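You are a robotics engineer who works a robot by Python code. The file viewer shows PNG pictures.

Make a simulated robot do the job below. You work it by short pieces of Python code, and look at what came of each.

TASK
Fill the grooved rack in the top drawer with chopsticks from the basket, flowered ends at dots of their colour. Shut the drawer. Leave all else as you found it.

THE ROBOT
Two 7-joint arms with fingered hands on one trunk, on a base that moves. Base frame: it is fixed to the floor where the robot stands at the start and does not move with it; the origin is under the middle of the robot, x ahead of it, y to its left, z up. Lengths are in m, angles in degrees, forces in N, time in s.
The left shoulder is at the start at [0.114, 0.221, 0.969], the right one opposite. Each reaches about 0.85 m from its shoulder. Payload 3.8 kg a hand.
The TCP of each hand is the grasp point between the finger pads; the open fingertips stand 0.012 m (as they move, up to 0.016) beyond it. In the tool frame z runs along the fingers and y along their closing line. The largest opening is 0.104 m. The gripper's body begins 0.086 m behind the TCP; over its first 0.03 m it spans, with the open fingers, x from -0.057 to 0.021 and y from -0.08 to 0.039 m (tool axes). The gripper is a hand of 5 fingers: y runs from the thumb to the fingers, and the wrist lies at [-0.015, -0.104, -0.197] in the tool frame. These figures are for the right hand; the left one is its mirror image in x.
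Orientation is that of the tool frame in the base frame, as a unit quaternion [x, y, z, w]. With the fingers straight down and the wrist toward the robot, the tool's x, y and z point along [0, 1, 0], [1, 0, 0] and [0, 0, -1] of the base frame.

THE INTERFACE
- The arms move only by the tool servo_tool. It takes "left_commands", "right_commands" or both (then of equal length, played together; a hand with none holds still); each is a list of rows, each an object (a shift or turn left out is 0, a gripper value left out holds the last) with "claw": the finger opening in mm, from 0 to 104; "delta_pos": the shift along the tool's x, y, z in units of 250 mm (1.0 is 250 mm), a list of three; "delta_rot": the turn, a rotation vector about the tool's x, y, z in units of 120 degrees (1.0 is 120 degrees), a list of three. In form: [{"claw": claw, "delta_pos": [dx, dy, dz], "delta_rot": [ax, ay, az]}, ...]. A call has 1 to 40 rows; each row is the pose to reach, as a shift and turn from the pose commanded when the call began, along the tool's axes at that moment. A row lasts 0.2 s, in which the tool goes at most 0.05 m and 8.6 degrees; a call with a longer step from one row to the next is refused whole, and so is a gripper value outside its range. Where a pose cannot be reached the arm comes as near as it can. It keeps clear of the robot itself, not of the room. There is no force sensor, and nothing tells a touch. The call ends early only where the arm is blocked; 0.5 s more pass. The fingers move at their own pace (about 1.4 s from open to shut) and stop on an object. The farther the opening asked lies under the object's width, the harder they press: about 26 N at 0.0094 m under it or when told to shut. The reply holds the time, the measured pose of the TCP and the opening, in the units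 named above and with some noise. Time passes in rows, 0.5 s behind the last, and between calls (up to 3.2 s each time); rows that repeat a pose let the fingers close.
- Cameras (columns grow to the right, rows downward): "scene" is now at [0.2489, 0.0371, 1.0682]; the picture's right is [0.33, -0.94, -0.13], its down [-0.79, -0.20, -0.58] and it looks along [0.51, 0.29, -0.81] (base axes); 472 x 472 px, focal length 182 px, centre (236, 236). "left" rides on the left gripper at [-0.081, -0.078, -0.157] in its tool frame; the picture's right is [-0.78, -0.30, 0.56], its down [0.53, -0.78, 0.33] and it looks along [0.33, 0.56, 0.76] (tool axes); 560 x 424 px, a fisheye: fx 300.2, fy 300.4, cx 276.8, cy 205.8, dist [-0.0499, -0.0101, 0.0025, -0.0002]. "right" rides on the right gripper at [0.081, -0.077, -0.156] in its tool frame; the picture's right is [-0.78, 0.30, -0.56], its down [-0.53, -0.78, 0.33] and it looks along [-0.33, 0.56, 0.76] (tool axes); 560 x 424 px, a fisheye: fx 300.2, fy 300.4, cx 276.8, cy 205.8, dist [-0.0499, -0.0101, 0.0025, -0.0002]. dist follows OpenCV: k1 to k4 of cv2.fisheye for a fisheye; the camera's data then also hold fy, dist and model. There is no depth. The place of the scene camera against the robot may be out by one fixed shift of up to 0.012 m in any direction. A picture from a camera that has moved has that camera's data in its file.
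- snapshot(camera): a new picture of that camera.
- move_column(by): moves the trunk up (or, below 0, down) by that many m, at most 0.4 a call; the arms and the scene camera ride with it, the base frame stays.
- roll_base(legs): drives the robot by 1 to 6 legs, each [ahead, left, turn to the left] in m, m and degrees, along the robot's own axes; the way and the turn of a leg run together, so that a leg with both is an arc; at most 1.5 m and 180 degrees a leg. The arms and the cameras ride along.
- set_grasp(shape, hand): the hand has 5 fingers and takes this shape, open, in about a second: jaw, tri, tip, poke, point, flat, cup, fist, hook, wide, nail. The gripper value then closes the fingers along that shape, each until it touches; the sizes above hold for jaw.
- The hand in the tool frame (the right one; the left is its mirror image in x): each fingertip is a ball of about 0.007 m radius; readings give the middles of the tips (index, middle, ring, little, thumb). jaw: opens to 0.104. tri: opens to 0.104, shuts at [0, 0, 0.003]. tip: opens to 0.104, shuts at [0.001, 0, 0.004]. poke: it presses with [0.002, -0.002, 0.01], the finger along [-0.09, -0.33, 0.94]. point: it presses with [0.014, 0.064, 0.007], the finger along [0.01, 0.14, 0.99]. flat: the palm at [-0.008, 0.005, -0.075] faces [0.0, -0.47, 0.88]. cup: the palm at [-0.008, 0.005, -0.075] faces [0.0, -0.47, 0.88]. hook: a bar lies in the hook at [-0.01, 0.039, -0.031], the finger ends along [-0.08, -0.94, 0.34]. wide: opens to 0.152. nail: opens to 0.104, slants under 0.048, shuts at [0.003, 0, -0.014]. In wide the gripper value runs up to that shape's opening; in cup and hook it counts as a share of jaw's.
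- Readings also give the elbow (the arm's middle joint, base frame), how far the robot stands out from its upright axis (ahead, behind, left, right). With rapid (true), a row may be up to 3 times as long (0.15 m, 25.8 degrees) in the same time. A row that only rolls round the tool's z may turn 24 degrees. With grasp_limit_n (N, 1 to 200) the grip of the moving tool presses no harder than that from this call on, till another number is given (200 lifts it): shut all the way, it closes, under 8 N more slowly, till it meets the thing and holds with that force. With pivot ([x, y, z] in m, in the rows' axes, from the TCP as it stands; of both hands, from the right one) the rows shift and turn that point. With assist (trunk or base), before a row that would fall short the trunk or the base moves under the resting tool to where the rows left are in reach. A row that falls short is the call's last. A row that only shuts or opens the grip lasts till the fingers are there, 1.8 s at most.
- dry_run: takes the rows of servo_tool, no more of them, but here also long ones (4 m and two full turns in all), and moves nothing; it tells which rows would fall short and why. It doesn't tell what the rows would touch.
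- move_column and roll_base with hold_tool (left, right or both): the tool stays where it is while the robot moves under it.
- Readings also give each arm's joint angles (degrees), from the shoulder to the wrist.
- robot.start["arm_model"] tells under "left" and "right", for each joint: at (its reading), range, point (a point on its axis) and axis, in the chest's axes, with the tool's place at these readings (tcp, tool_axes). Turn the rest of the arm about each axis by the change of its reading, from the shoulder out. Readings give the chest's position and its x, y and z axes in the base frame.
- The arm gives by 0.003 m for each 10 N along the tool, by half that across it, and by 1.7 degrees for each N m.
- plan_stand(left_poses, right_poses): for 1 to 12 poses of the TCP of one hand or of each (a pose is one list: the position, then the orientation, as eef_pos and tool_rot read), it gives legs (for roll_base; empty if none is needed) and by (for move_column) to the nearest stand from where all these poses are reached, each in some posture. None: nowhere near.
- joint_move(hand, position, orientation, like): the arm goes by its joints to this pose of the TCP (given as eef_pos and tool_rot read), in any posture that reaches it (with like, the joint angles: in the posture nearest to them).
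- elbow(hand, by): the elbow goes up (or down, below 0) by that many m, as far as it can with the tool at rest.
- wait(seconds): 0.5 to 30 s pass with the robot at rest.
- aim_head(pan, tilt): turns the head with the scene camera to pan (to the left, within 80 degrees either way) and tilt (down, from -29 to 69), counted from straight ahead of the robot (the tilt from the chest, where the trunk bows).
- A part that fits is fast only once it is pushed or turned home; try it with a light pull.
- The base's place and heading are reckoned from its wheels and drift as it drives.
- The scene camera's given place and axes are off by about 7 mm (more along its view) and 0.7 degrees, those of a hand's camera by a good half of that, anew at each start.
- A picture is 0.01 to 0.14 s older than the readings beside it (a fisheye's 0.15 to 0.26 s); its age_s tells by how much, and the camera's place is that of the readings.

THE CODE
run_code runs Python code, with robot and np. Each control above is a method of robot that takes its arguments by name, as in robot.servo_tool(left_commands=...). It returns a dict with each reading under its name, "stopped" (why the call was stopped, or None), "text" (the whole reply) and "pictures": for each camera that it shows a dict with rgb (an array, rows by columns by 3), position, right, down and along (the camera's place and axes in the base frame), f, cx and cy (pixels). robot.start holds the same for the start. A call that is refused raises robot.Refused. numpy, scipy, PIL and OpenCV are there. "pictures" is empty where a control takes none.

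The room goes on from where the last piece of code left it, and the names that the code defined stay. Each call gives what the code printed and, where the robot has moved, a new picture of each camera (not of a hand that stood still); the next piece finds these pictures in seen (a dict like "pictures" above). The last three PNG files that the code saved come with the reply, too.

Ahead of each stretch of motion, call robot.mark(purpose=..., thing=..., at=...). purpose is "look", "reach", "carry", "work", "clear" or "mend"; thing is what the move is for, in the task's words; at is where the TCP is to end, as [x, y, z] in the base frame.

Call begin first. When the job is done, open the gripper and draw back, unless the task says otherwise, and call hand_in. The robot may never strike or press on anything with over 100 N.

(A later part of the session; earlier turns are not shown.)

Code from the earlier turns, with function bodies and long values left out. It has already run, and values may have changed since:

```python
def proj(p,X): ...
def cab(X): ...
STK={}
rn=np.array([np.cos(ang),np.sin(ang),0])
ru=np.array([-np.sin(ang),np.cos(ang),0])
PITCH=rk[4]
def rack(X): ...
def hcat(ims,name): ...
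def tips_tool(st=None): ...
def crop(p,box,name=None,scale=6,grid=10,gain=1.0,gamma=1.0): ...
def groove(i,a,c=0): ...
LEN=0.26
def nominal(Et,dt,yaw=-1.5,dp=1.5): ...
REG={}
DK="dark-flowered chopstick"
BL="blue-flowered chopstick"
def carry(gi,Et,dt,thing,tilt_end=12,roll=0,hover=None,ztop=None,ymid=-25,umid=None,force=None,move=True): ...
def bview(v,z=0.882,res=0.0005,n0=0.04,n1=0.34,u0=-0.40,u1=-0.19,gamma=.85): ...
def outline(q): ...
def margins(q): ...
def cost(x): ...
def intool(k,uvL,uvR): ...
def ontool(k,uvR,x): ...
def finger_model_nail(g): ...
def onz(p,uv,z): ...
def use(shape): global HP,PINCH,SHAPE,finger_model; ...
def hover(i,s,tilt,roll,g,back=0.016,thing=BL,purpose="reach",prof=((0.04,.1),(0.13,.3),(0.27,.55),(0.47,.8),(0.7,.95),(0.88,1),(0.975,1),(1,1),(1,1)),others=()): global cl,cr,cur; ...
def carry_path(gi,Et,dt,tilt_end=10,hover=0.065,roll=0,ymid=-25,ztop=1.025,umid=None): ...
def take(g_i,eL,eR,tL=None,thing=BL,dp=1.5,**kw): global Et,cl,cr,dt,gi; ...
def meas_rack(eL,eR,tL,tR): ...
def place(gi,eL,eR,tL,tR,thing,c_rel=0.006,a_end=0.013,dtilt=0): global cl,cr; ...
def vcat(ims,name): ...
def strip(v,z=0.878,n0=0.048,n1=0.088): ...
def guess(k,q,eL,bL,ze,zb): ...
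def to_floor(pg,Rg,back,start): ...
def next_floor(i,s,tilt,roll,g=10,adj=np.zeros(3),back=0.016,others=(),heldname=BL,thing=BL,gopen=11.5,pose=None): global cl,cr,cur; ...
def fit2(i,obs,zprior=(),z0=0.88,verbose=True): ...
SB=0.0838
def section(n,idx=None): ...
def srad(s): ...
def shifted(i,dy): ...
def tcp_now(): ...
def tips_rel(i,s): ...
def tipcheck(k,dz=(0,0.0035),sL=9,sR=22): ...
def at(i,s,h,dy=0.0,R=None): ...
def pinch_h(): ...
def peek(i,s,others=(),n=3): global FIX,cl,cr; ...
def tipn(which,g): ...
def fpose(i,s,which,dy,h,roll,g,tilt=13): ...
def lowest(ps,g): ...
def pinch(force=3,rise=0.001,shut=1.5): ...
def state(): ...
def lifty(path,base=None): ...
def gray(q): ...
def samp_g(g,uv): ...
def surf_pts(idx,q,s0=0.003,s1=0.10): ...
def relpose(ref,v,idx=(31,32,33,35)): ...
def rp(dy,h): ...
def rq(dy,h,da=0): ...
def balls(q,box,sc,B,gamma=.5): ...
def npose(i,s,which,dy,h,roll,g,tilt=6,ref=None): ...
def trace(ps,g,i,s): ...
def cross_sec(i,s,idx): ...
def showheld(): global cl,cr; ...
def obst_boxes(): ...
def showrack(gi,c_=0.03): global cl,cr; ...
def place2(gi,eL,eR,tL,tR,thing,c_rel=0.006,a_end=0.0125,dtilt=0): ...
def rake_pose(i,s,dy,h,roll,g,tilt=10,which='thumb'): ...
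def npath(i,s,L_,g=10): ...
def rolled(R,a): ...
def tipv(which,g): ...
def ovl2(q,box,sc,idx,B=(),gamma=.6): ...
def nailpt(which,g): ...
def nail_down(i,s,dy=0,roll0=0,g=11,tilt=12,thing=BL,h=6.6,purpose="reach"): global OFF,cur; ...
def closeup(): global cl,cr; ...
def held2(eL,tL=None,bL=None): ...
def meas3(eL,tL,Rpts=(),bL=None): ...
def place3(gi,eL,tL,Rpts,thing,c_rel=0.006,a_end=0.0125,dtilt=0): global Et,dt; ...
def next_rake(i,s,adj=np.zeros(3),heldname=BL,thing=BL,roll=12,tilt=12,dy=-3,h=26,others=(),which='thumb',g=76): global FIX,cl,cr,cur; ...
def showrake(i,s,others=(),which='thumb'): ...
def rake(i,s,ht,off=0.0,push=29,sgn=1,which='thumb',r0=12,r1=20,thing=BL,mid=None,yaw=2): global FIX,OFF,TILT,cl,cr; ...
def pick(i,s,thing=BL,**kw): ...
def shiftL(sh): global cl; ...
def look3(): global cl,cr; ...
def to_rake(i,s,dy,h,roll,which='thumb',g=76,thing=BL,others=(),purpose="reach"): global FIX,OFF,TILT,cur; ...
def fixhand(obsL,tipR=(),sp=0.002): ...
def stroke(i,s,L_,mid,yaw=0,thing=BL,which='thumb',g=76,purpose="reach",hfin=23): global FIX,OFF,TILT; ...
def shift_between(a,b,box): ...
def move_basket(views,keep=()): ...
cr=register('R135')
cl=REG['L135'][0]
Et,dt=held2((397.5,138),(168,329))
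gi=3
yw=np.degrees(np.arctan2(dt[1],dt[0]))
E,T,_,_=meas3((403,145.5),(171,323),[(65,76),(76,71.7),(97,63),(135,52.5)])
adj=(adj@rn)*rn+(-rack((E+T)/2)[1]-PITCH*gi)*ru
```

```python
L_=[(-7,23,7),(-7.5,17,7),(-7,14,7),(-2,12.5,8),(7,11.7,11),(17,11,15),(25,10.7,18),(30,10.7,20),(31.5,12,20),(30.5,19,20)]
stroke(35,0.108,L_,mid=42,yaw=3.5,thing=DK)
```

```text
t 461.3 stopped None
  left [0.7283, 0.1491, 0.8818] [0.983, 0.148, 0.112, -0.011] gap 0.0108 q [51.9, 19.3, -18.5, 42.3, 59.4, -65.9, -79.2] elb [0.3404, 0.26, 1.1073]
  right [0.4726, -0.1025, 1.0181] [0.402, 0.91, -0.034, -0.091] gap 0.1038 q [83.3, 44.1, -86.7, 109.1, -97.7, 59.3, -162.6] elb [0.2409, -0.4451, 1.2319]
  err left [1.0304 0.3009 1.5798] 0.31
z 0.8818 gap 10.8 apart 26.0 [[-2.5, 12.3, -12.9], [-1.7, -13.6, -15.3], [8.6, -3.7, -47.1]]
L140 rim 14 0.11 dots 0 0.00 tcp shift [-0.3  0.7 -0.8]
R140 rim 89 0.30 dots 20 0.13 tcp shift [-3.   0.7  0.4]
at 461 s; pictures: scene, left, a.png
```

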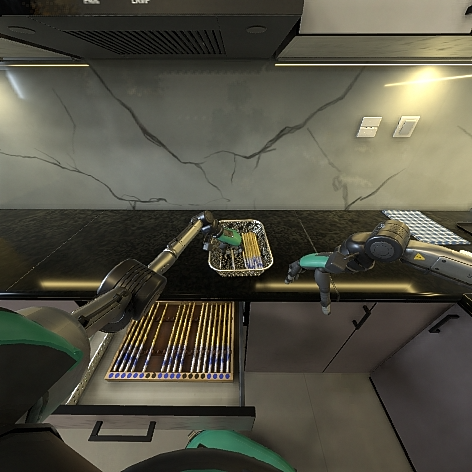

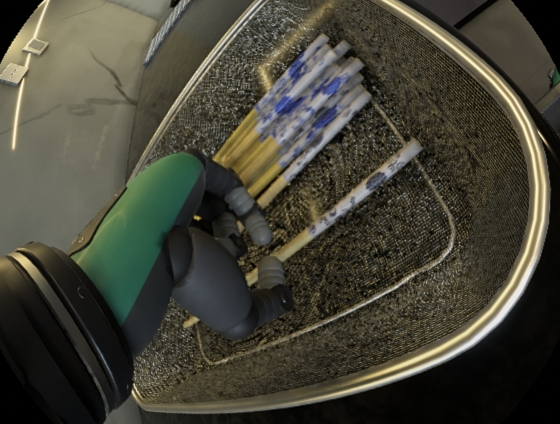

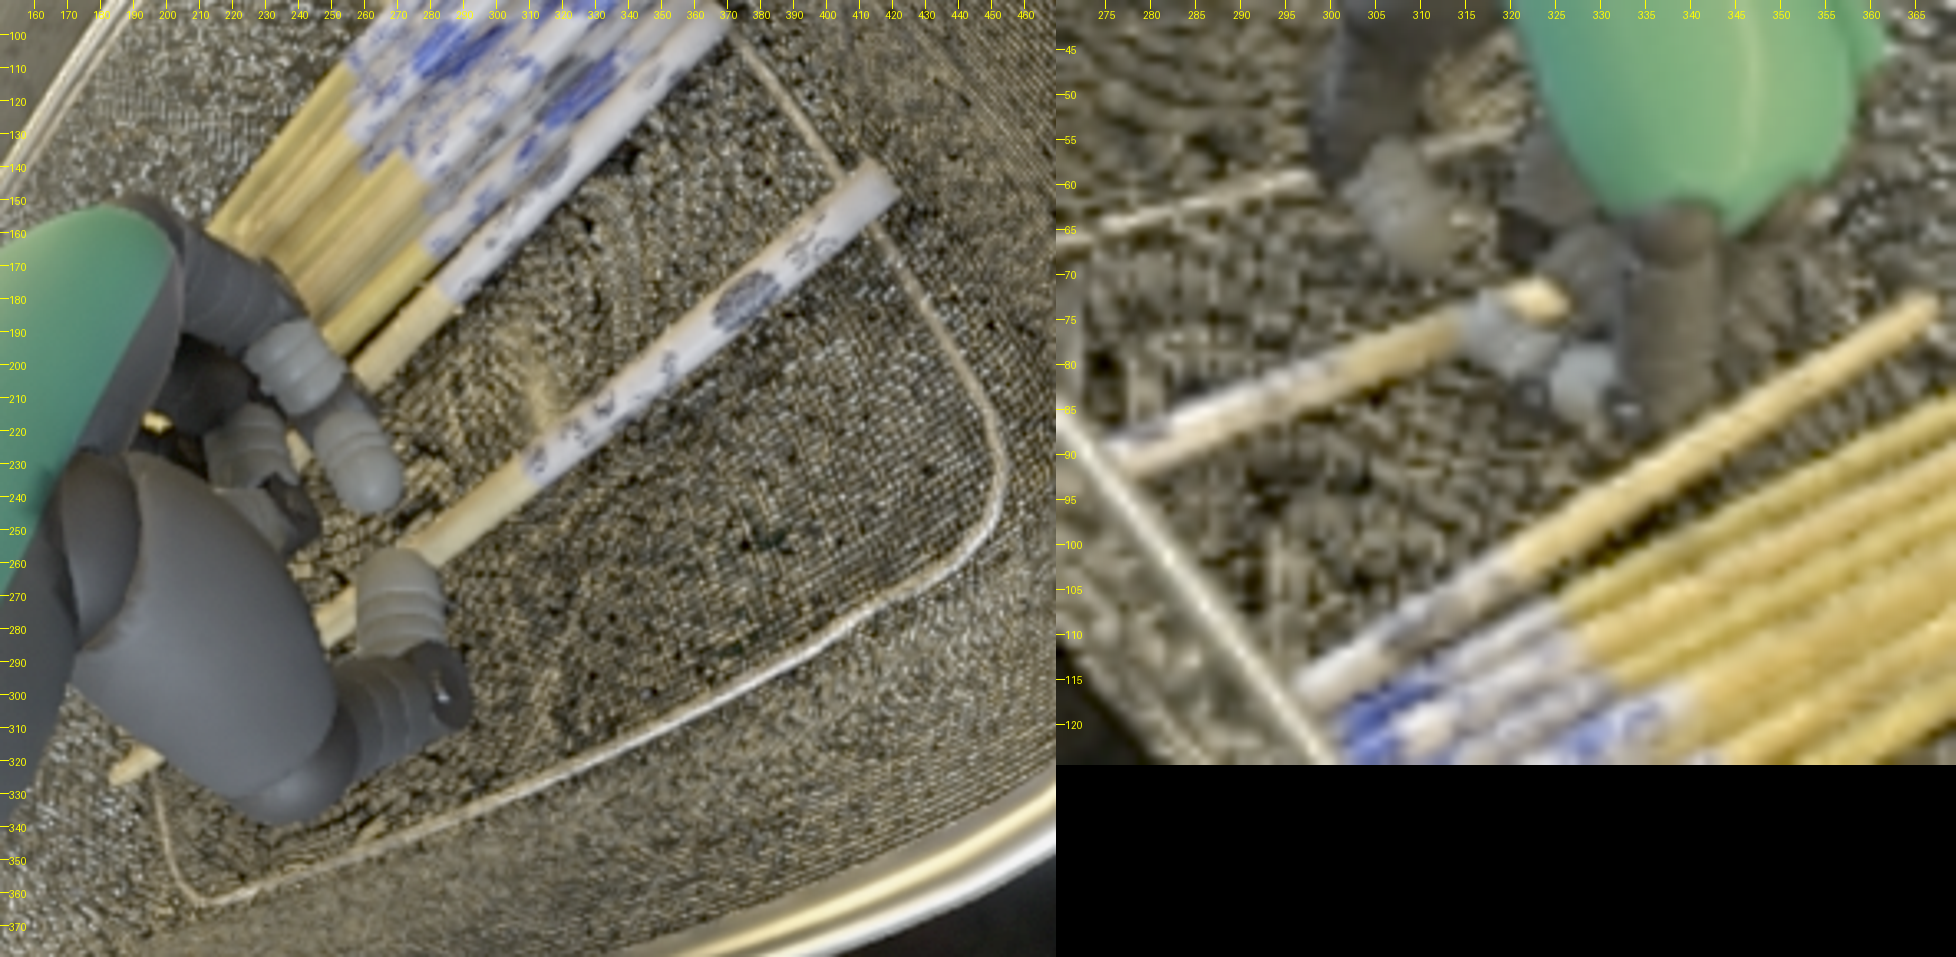

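```python
L,R_=cl,cr
fit2(35,[(L,416.5,143,0),(L,310.5,232,SB),(R_,300.5,81.7,SB),(L,183.5,325,LEN),(R_,281,89.5,None),(R_,312,77,None)],[(0.1,0.8768,0.002)])
cross_sec(35,0.1,[35,33,30]); print(tips_rel(35,0.099))
hcat([ovl2(cl,(230,80,440,290),4.5,(35,33,30),[]),ovl2(cr,(275,50,375,125),10,(35,33,30),[(x,0.007) for x in tips_tool()[:2]])],'a.png')
```

```text
35 E [ 0.0613 -0.2747  0.8735] band [ 0.1448 -0.2678  0.8751] tip [ 0.3203 -0.2531  0.8785] yaw 4.8 chi 2.7
35: -0.0/4.4  33: 48.1/3.3  30: 64.0/6.7
[(12.6, 22.4), (-13.4, 24.6)]
at 461 s; pictures: a.png
```

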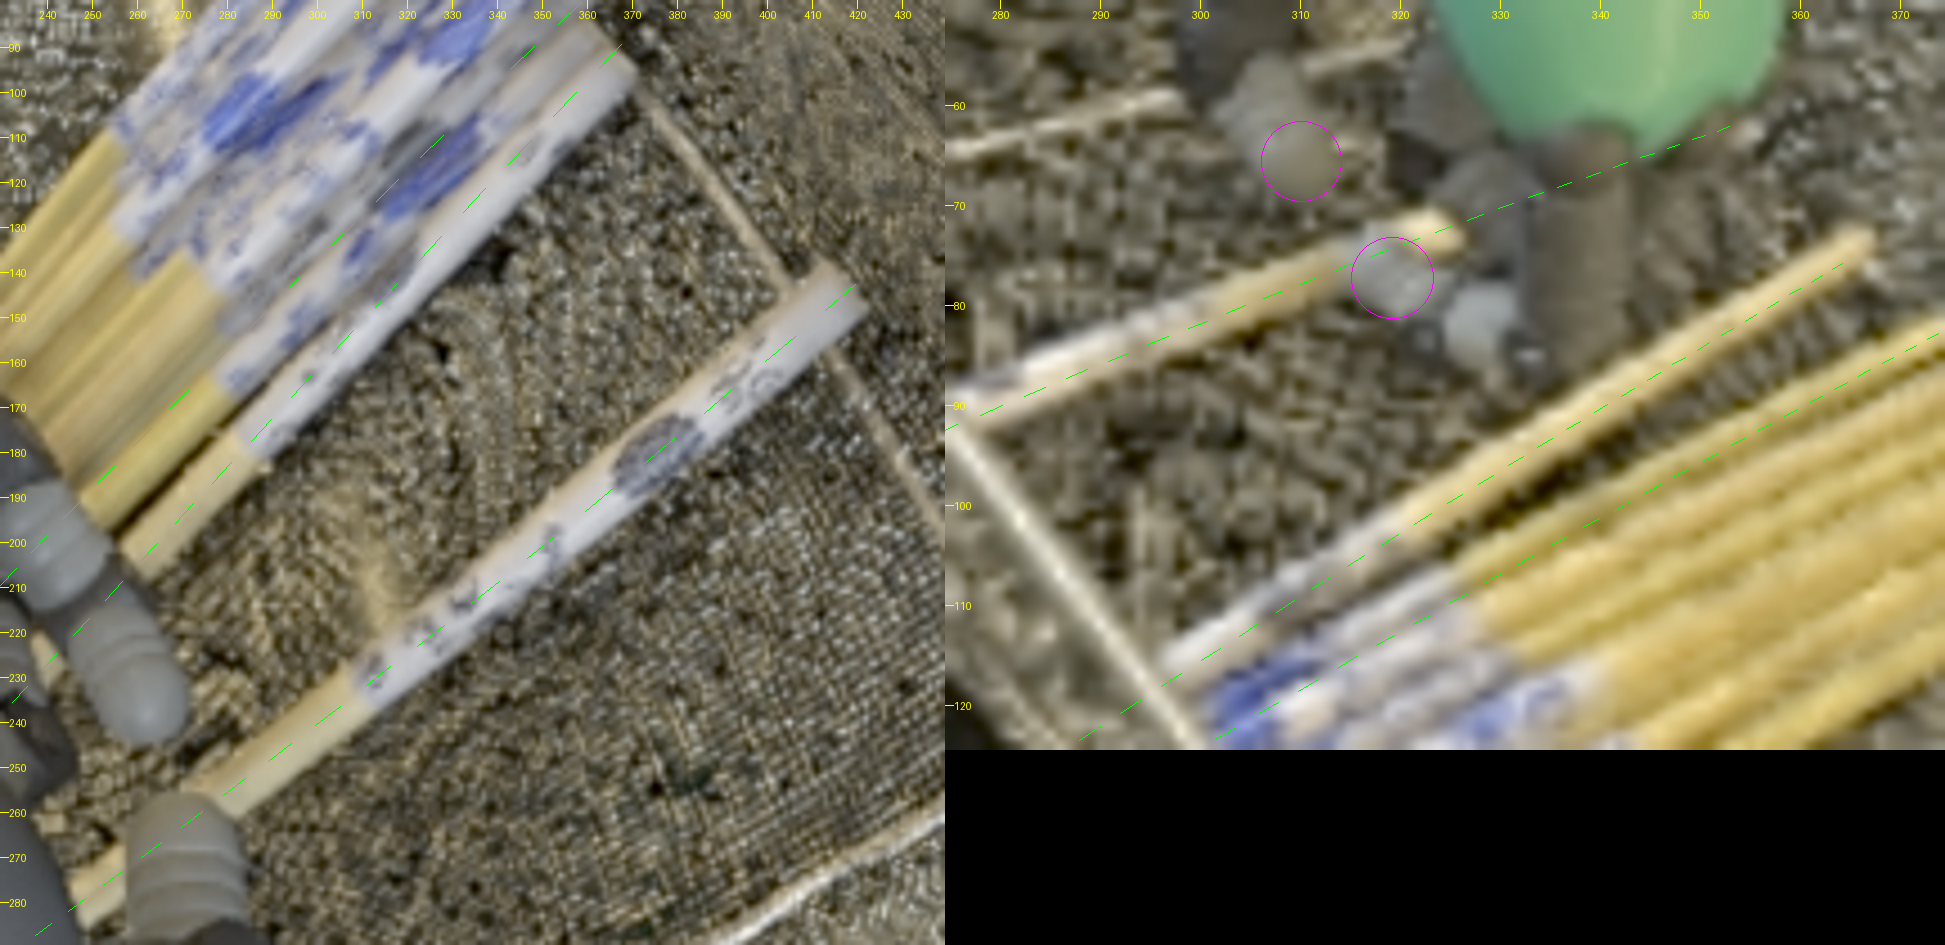

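```python
pick(35,0.099,thing=DK)
```

```text
ip -36.0/12.7  thumb -13.0/ 7.3  index  13.0/ 6.0  dip  30.0/ 8.6
t 463.8 stopped None
  left [0.7196, 0.1456, 0.8657] [0.985, 0.144, 0.094, -0.013] gap 0.0056 q [52.0, 18.4, -18.7, 39.4, 59.6, -66.0, -80.4] elb [0.3391, 0.2569, 1.1052]
  right [0.4723, -0.1026, 1.0182] [0.402, 0.91, -0.034, -0.091] gap 0.1038 q [83.3, 44.1, -86.7, 109.1, -97.7, 59.3, -162.6] elb [0.2409, -0.4451, 1.2319]
  err left [ 0.709  -0.5429  2.0326] 0.39
z 0.8657 gap 5.6 apart 18.8 [[-4.0, 7.8, -14.7], [-2.8, -10.9, -16.1], [9.8, -3.3, -52.5]]
t 465.9 stopped None
  left [0.7038, 0.1519, 0.9559] [0.985, 0.144, 0.094, -0.014] gap 0.0045 q [48.7, 24.8, -17.3, 61.3, 59.2, -77.7, -66.8] elb [0.3307, 0.2902, 1.1042]
  right [0.4726, -0.1026, 1.0181] [0.402, 0.91, -0.034, -0.091] gap 0.1038 q [83.3, 44.1, -86.7, 109.1, -97.7, 59.3, -162.6] elb [0.2409, -0.4451, 1.2319]
  err left [1.4524 0.0724 0.2326] 0.28
z 0.9559 gap 4.5 apart 19.0 [[-4.0, 7.8, -14.7], [-2.0, -11.1, -15.2], [8.3, -2.6, -52.6]]
L141 rim 82 0.13 dots 0 0.00 tcp shift [-1.   0.2 -1.1]
R141 rim 84 0.26 dots 20 0.11 tcp shift [-3.   0.8  0.4]
at 466 s; pictures: scene, left, a.png
```

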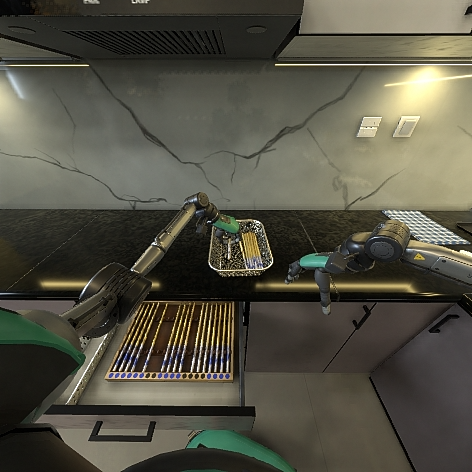

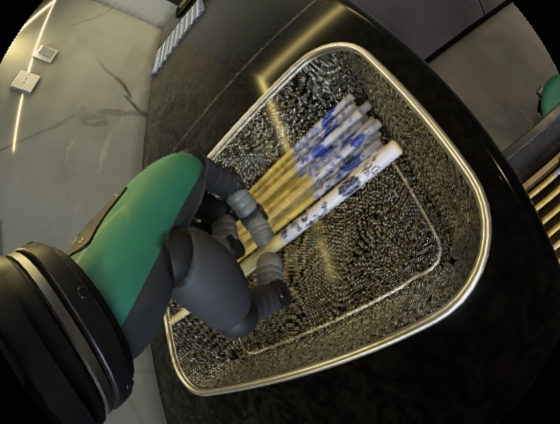

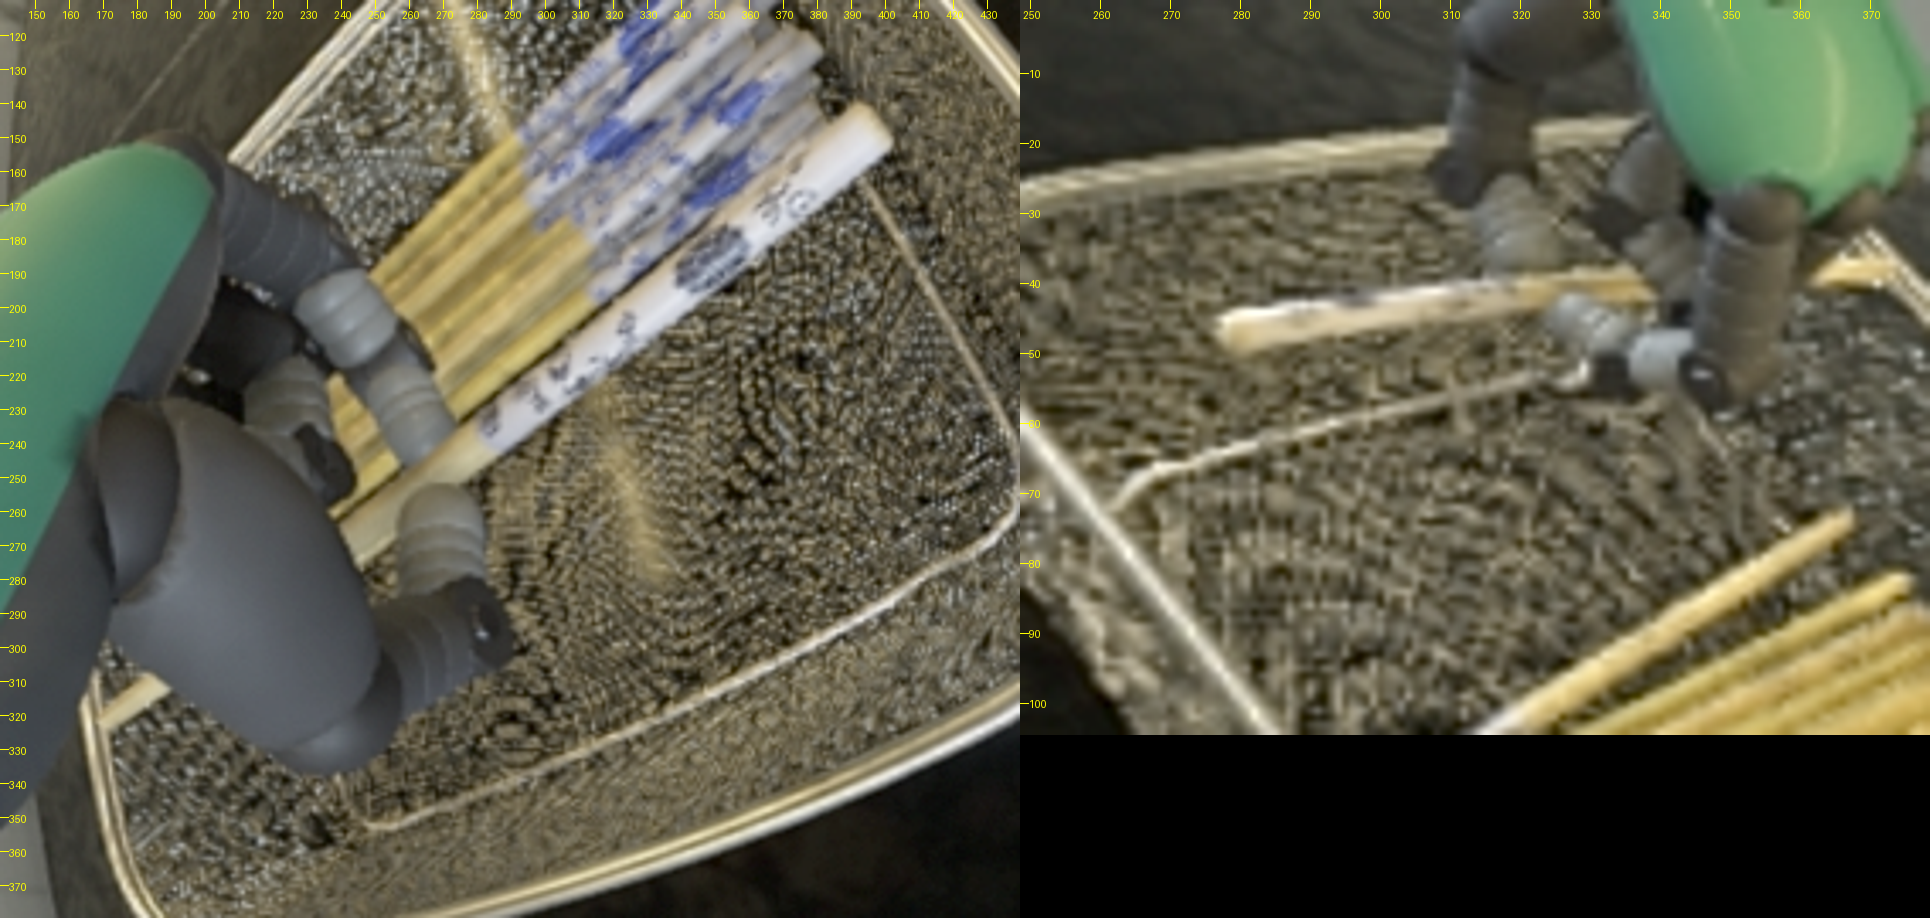

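```python
Et,dt=held2((397.5,144.5),(169,321.5))
E,T,p,R=meas3((397.5,144.5),(169,321.5),[(280,46.5),(300,42.8),(335,40.2),(370,38.3)])
Et2=R.inv().apply(E-p); dt2=R.inv().apply(T-E); dt2/=np.linalg.norm(dt2); s=(-0.003-Et2[0])/dt2[0]
print(s,np.degrees(np.arctan2(dt2[1],dt2[0])),np.degrees(np.arcsin(dt2[2])),Et2+dt2*s, proj(cr,E),proj(cr,T))
print(cab(E),cab(T))
```

```text
s 0.0995 yaw 2.9 pitch 14.0 pin [-0.003  -0.001  -0.0127] end in R [278.6661  47.2985]
end [ 0.2528 -0.3857  0.2832] tip [ 0.5125 -0.3747  0.2693] res [ 0.5  0.2 -0.7 -0.3  0.1  0.9 -0.8 -1.5]
 bar 0.071 groove 19.64 height 0.2928
 bar 0.196 groove 19.38 height 0.2862
0.09952380138076942 2.9797778317406776 14.194331000056575 [-0.003  -0.0012 -0.0131] [278.6548  46.7661] [372.3356  37.3101]
[ 0.0463 -0.2598  0.9737] [ 0.3061 -0.2498  0.9599]
at 466 s; pictures: none, as the robot has not moved
```

```python
Et,dt=Et2,dt2; gi=12
for ym in (34,15,-25):
    carry(gi,Et,dt,DK,tilt_end=10,roll=0,ymid=ym,move=False)
print(cab(groove(12,0.11,0)),cab(groove(7,0.11,0)),cab(groove(4,0.11,0)))
```

```text
hover 0.035 ztop 0.991 [('s-counter', 0.017), ('s-front', 0.022), ('h-counter', 0.032), ('s-basket', 0.037)]
left hand would fall short: row 9, 10 (row 9: joint 4 at its end (1 is at the shoulder); short by 0.022 m and 3.0 degrees; another posture of the arm reaches the last pose; with assist the robot looks for a place from which the rows are in reach)
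left fingertips at the last pose, as now bent (base frame): [[0.436, 0.232, 0.728], [0.439, 0.244, 0.769], [0.452, 0.251, 0.779], [0.462, 0.254, 0.787], [0.433, 0.251, 0.729]]
hover 0.035 ztop 0.991 [('s-front', 0.01), ('s-counter', 0.024), ('h-counter', 0.032), ('s-basket', 0.034)]
left hand would fall short: row 10 (row 10: joint 4 at its end (1 is at the shoulder); short by 0.023 m and 1.0 degrees; another posture of the arm reaches the last pose; with assist the robot looks for a place from which the rows are in reach)
left fingertips at the last pose, as now bent (base frame): [[0.436, 0.232, 0.728], [0.439, 0.244, 0.769], [0.452, 0.251, 0.779], [0.462, 0.254, 0.787], [0.433, 0.251, 0.729]]
hover 0.035 ztop 0.991 [('s-front', 0.012), ('s-counter', 0.019), ('s-basket', 0.029), ('h-counter', 0.032)]
[-0.0959 -0.1139  0.6906] [-0.0955 -0.0137  0.6906] [-0.0953  0.0463  0.6906]
at 466 s; pictures: scene
```

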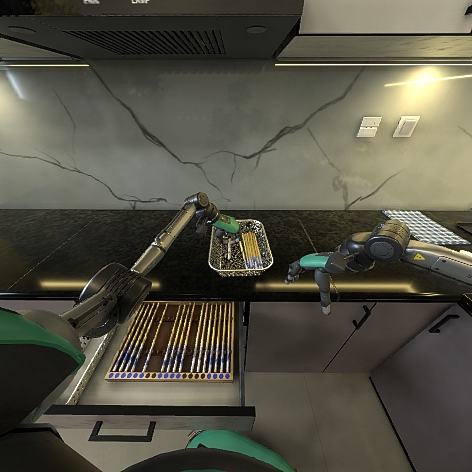

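```python
del STK[35]
if carry(gi,Et,dt,DK,tilt_end=10,roll=0,ymid=-29): state(); showrack(gi)
```

```text
hover 0.035 ztop 0.991 [('s-front', 0.015), ('s-counter', 0.018), ('s-basket', 0.029), ('h-counter', 0.032)]
t 470.5 stopped None
  left [0.441, 0.2407, 0.7152] [0.989, 0.123, 0.086, -0.011] gap 0.004 q [-12.3, 23.9, 7.5, 90.2, 62.8, -64.0, -90.6] elb [0.0799, 0.3313, 1.001]
  right [0.4725, -0.1026, 1.0182] [0.402, 0.91, -0.034, -0.091] gap 0.1038 q [83.3, 44.1, -86.7, 109.1, -97.7, 59.3, -162.6] elb [0.2409, -0.4451, 1.2319]
  err left [ 1.8313 -1.0693  2.0374] 0.15
[[-0.004   0.0078 -0.0147]
 [-0.0037 -0.0105 -0.0149]]
z 0.7152 gap 4.0 apart 18.3 [[-4.0, 7.8, -14.7], [-3.7, -10.5, -14.9], [8.7, -3.2, -54.0]]
L142 rim 0 0.00 dots 15 0.08 tcp shift [ 1.2 -0.1  0.7]
R142 rim 103 0.33 dots 20 0.11 tcp shift [-2.9  0.8  0.4]
expect end [397.5 144.5] [ 81.0412 126.8108] far [191.6092 305.1577] [186.2506  89.2406]
at 471 s; pictures: scene, left, a.png
```

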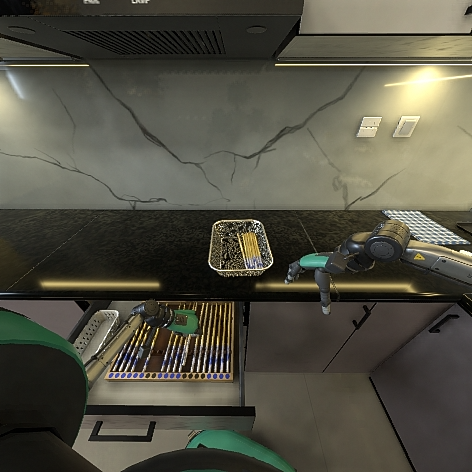

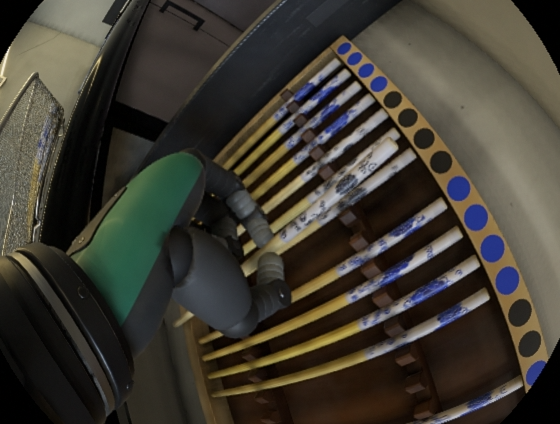

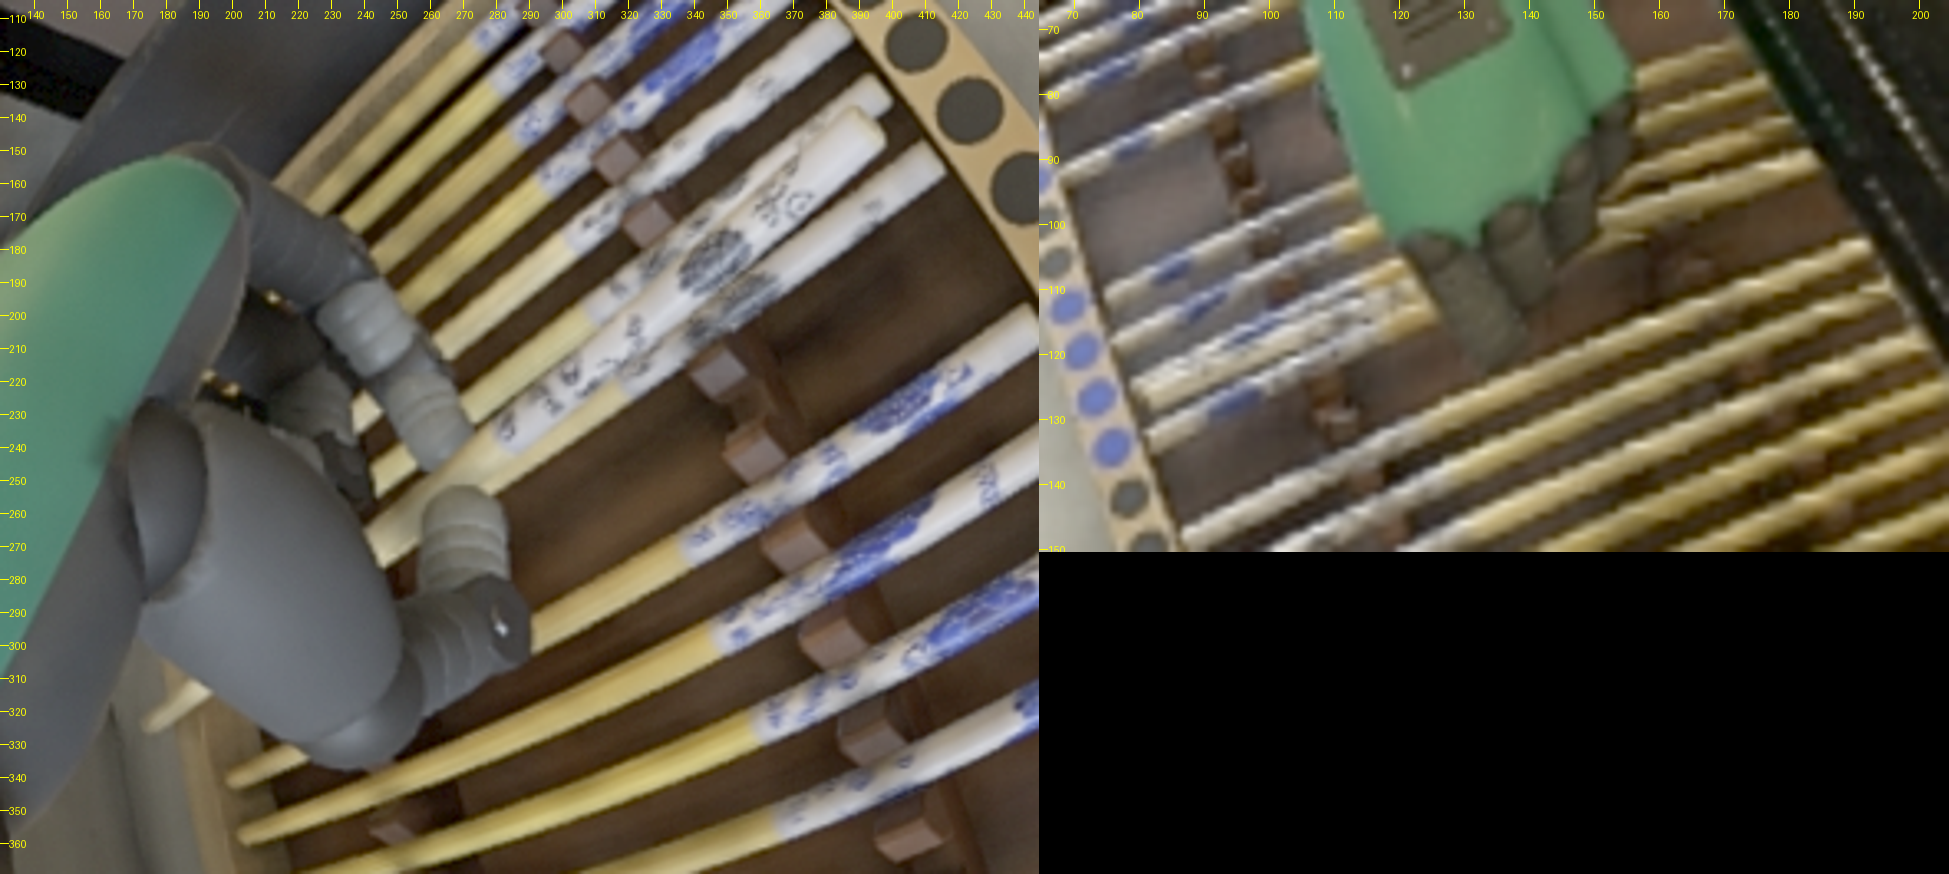

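```python
meas3((393.5,141.5),(173.5,324.5),[])
place3(12,(393.5,141.5),(173.5,324.5),[(82,126.3),(100,118.8),(120,111)],DK,c_rel=0.006)
```

```text
end [ 0.0147 -0.2421  0.0462] tip [ 0.2735 -0.2394  0.0218] res [-0.   0.  -0.1 -0.2]
 bar 0.071 groove 12.06 height 0.0409
 bar 0.196 groove 11.99 height 0.0291
end [ 0.0146 -0.2418  0.0467] tip [ 0.2735 -0.2394  0.0218] res [ 0.   0.1 -0.3 -0.1  0.2 -0.  -0.1]
 bar 0.071 groove 12.04 height 0.0413
 bar 0.196 groove 11.99 height 0.0293
s 0.0987 dyaw -0.5 shift [-0.0021  0.0005 -0.0313] slope 5.5 pin [-0.0035 -0.0015 -0.0126]
[('h-counter', 0.033), ('h-front', 0.057)]
t 472.5 stopped None
  left [0.4389, 0.2415, 0.6832] [0.989, 0.119, 0.087, -0.01] gap 0.0041 q [-10.3, 22.8, 6.0, 83.2, 63.8, -61.2, -96.0] elb [0.0879, 0.3231, 0.9953]
  right [0.4725, -0.1025, 1.0182] [0.402, 0.91, -0.034, -0.091] gap 0.1038 q [83.3, 44.1, -86.7, 109.1, -97.7, 59.3, -162.6] elb [0.2409, -0.4451, 1.2319]
  err left [ 1.9244 -0.2716  1.2946] 0.07
z 0.6832 gap 4.1 apart 18.3 [[-4.0, 7.8, -14.7], [-3.7, -10.5, -14.9], [8.7, -3.2, -54.0]]
L143 rim 0 0.00 dots 15 0.26 tcp shift [-0.  -1.2  2.4]
R143 rim 103 0.33 dots 18 0.11 tcp shift [-2.9  0.8  0.4]
expect end [393.5 141.5] [ 82.4607 135.4662] far [195.0442 307.7327] [182.1091  99.1426]
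at 473 s; pictures: scene, left, a.png
```

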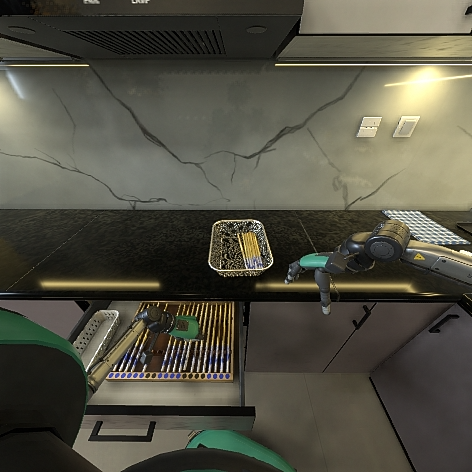

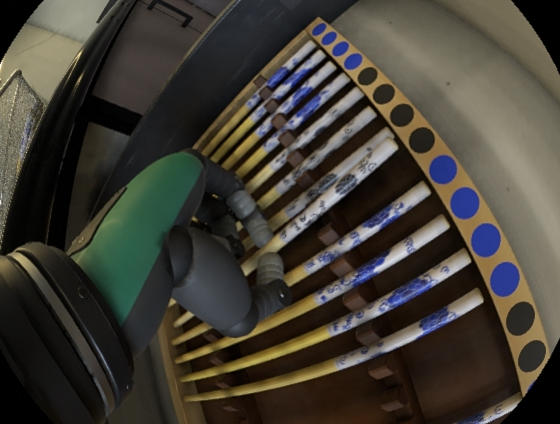

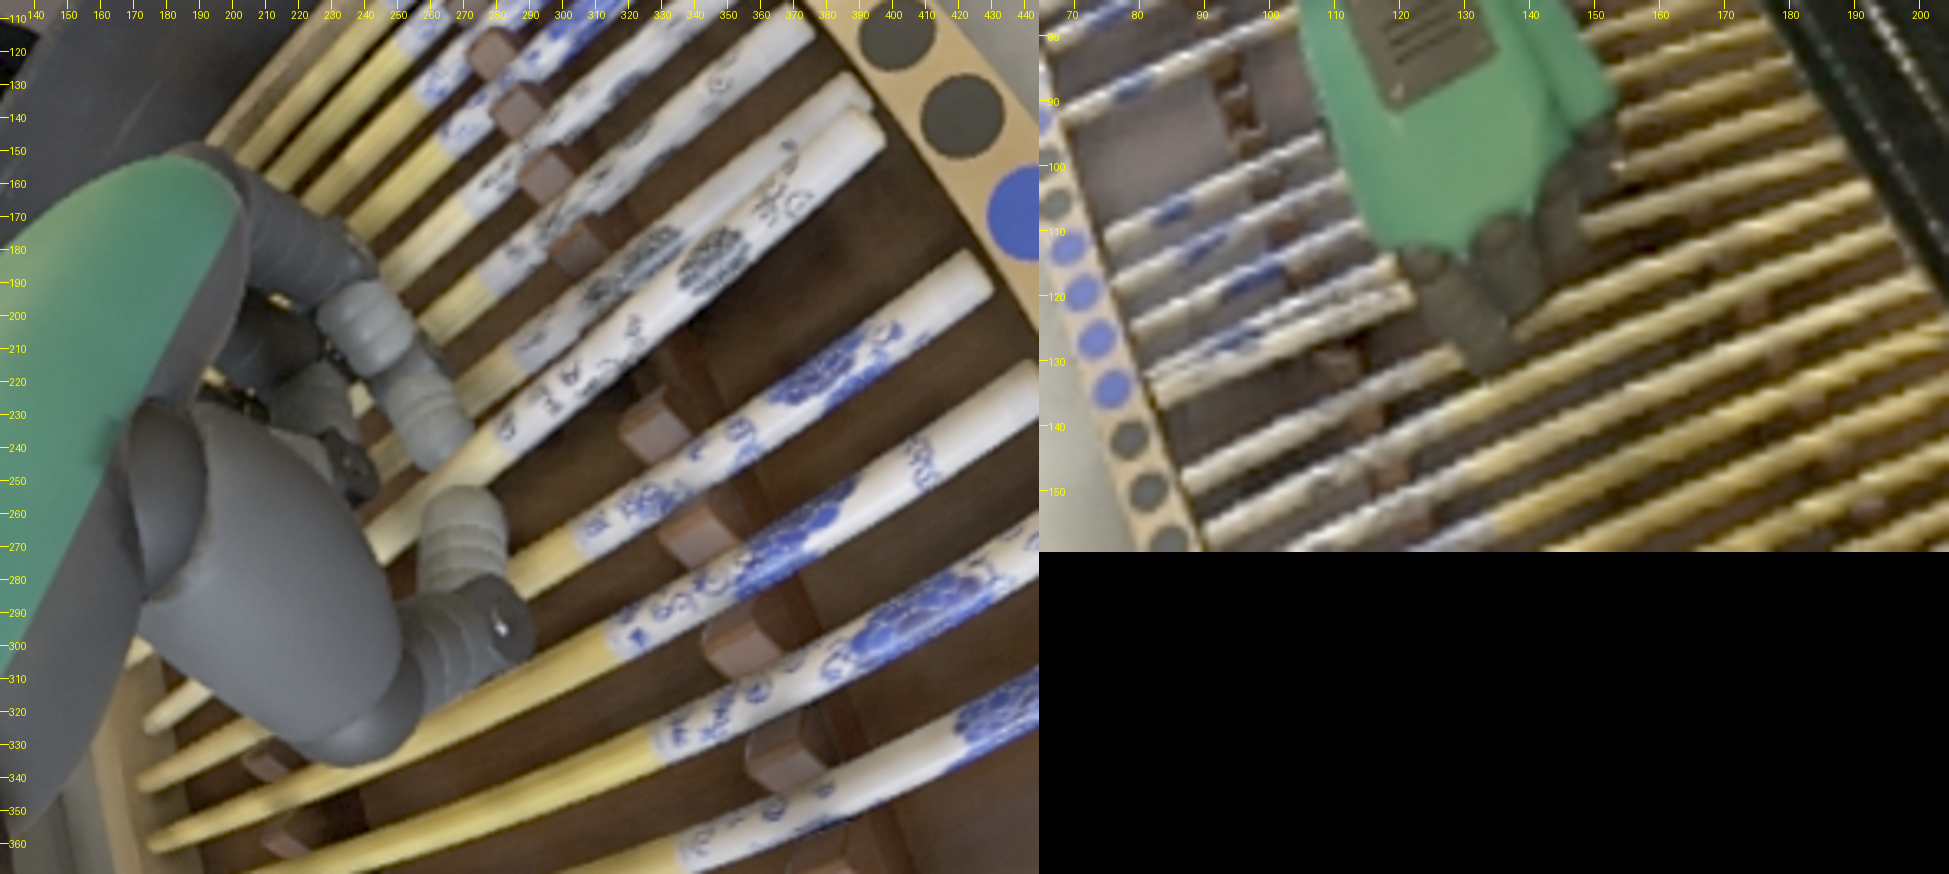

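```python
E,T,_,_=meas3((393.5,141.5),(173.5,324.5),[(83,135),(100,127.3),(121,119.5)])
adj=groove(gi,0.0125,0)-E; adj=(adj@rn)*rn+(-rack((E+T)/2)[1]-PITCH*gi)*ru
print(adj)
if np.linalg.norm(adj)<0.003: next_rake(33,0.102,adj=adj,heldname=DK,thing=DK,roll=-14,dy=7,h=30,others=(30,23),which='index')
```

```text
end [ 0.0121 -0.2398  0.0157] tip [ 0.2708 -0.2401 -0.0103] res [ 0.   0.1 -0.6  0.1 -0.2  0.6 -0.1]
 bar 0.071 groove 11.97 height 0.0098
 bar 0.196 groove 11.98 height -0.0028
[ 0.0005 -0.0004  0.    ]
[('h-counter', 0.05), ('h-front', 0.059), ('h-side', 0.088)] rim 0.028
t 478.3 stopped None
  left [0.7232, 0.133, 0.9177] [0.974, 0.163, 0.08, -0.137] gap 0.0763 q [56.6, 14.5, -20.7, 45.9, 40.1, -75.8, -63.8] elb [0.3548, 0.2342, 1.1232]
  right [0.4726, -0.1026, 1.0181] [0.402, 0.91, -0.034, -0.091] gap 0.1038 q [83.3, 44.2, -86.6, 109.1, -97.6, 59.3, -162.6] elb [0.2409, -0.4451, 1.2319]
  err left [ 2.9799 -1.0877  1.5472] 0.15
z 0.9177 gap 76.3 apart 91.9 [[0.1, 44.8, 4.6], [0.7, -47.1, 2.6], [9.1, -4.3, -47.1]]
L144 rim 66 0.20 dots 0 0.00 tcp shift [-1.1  0.8  1.4]
R144 rim 88 0.32 dots 20 0.10 tcp shift [-2.9  0.7  0.5]
[(7.7, 33.2), (-81.3, 56.6)]
at 478 s; pictures: scene, left, a.png, b.png
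```

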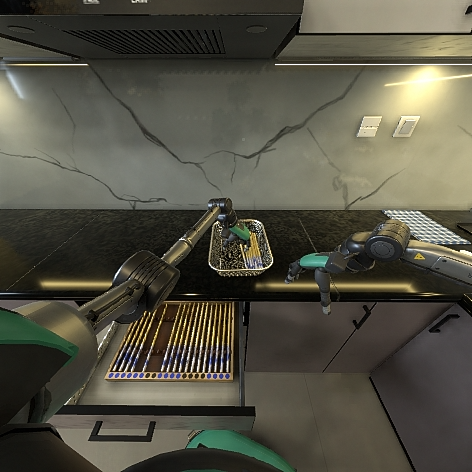

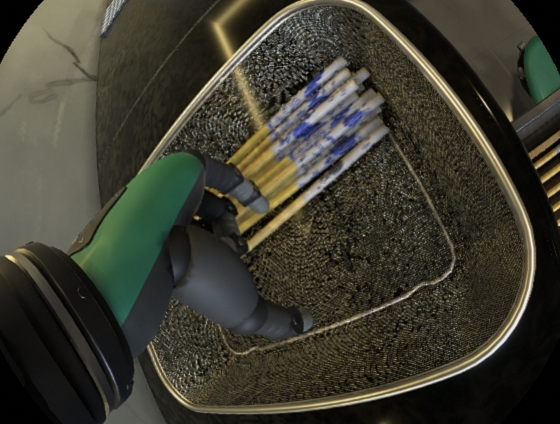

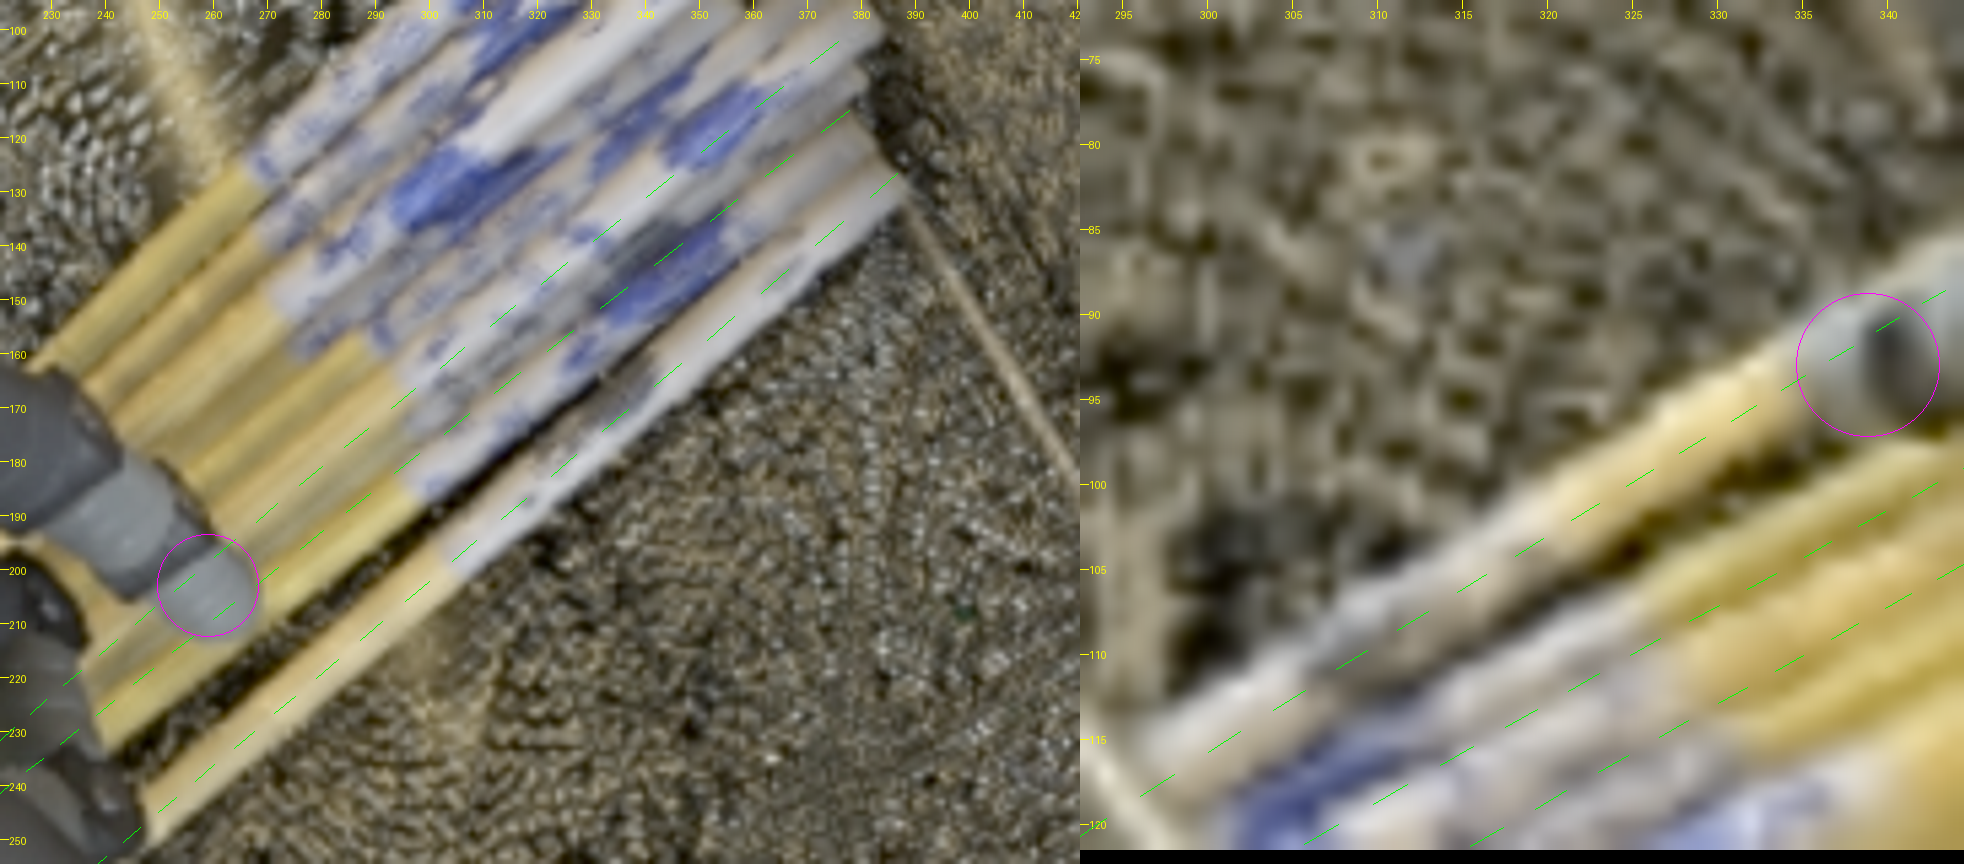

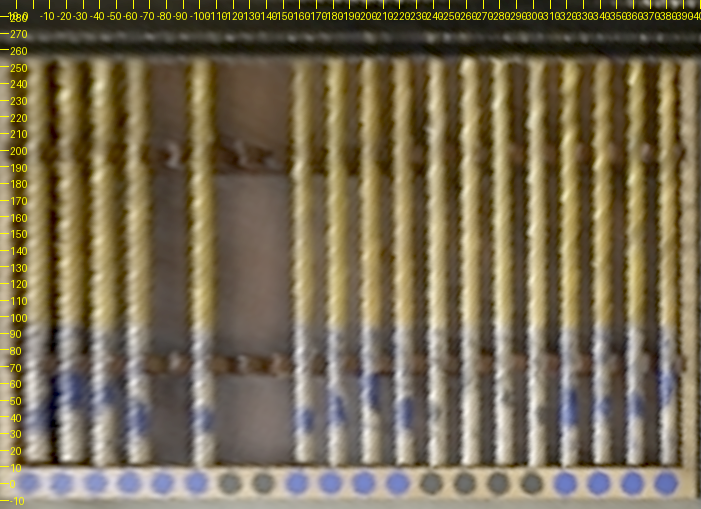

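```python
hcat([crop(cl,(270,50,400,215),None,7.5,10,gamma=.6),crop(cr,(290,65,400,150),None,9,5,gamma=.6)],'a.png')
q=REG['L134'][0]; q2=REG['L140'][0]
hcat([crop(q,(300,100,445,260),None,6.5,10,gamma=.6),crop(q2,(245,25,385,195),None,6.5,10,gamma=.6)],'b.png')
```

```text
at 478 s; pictures: a.png, b.png
```

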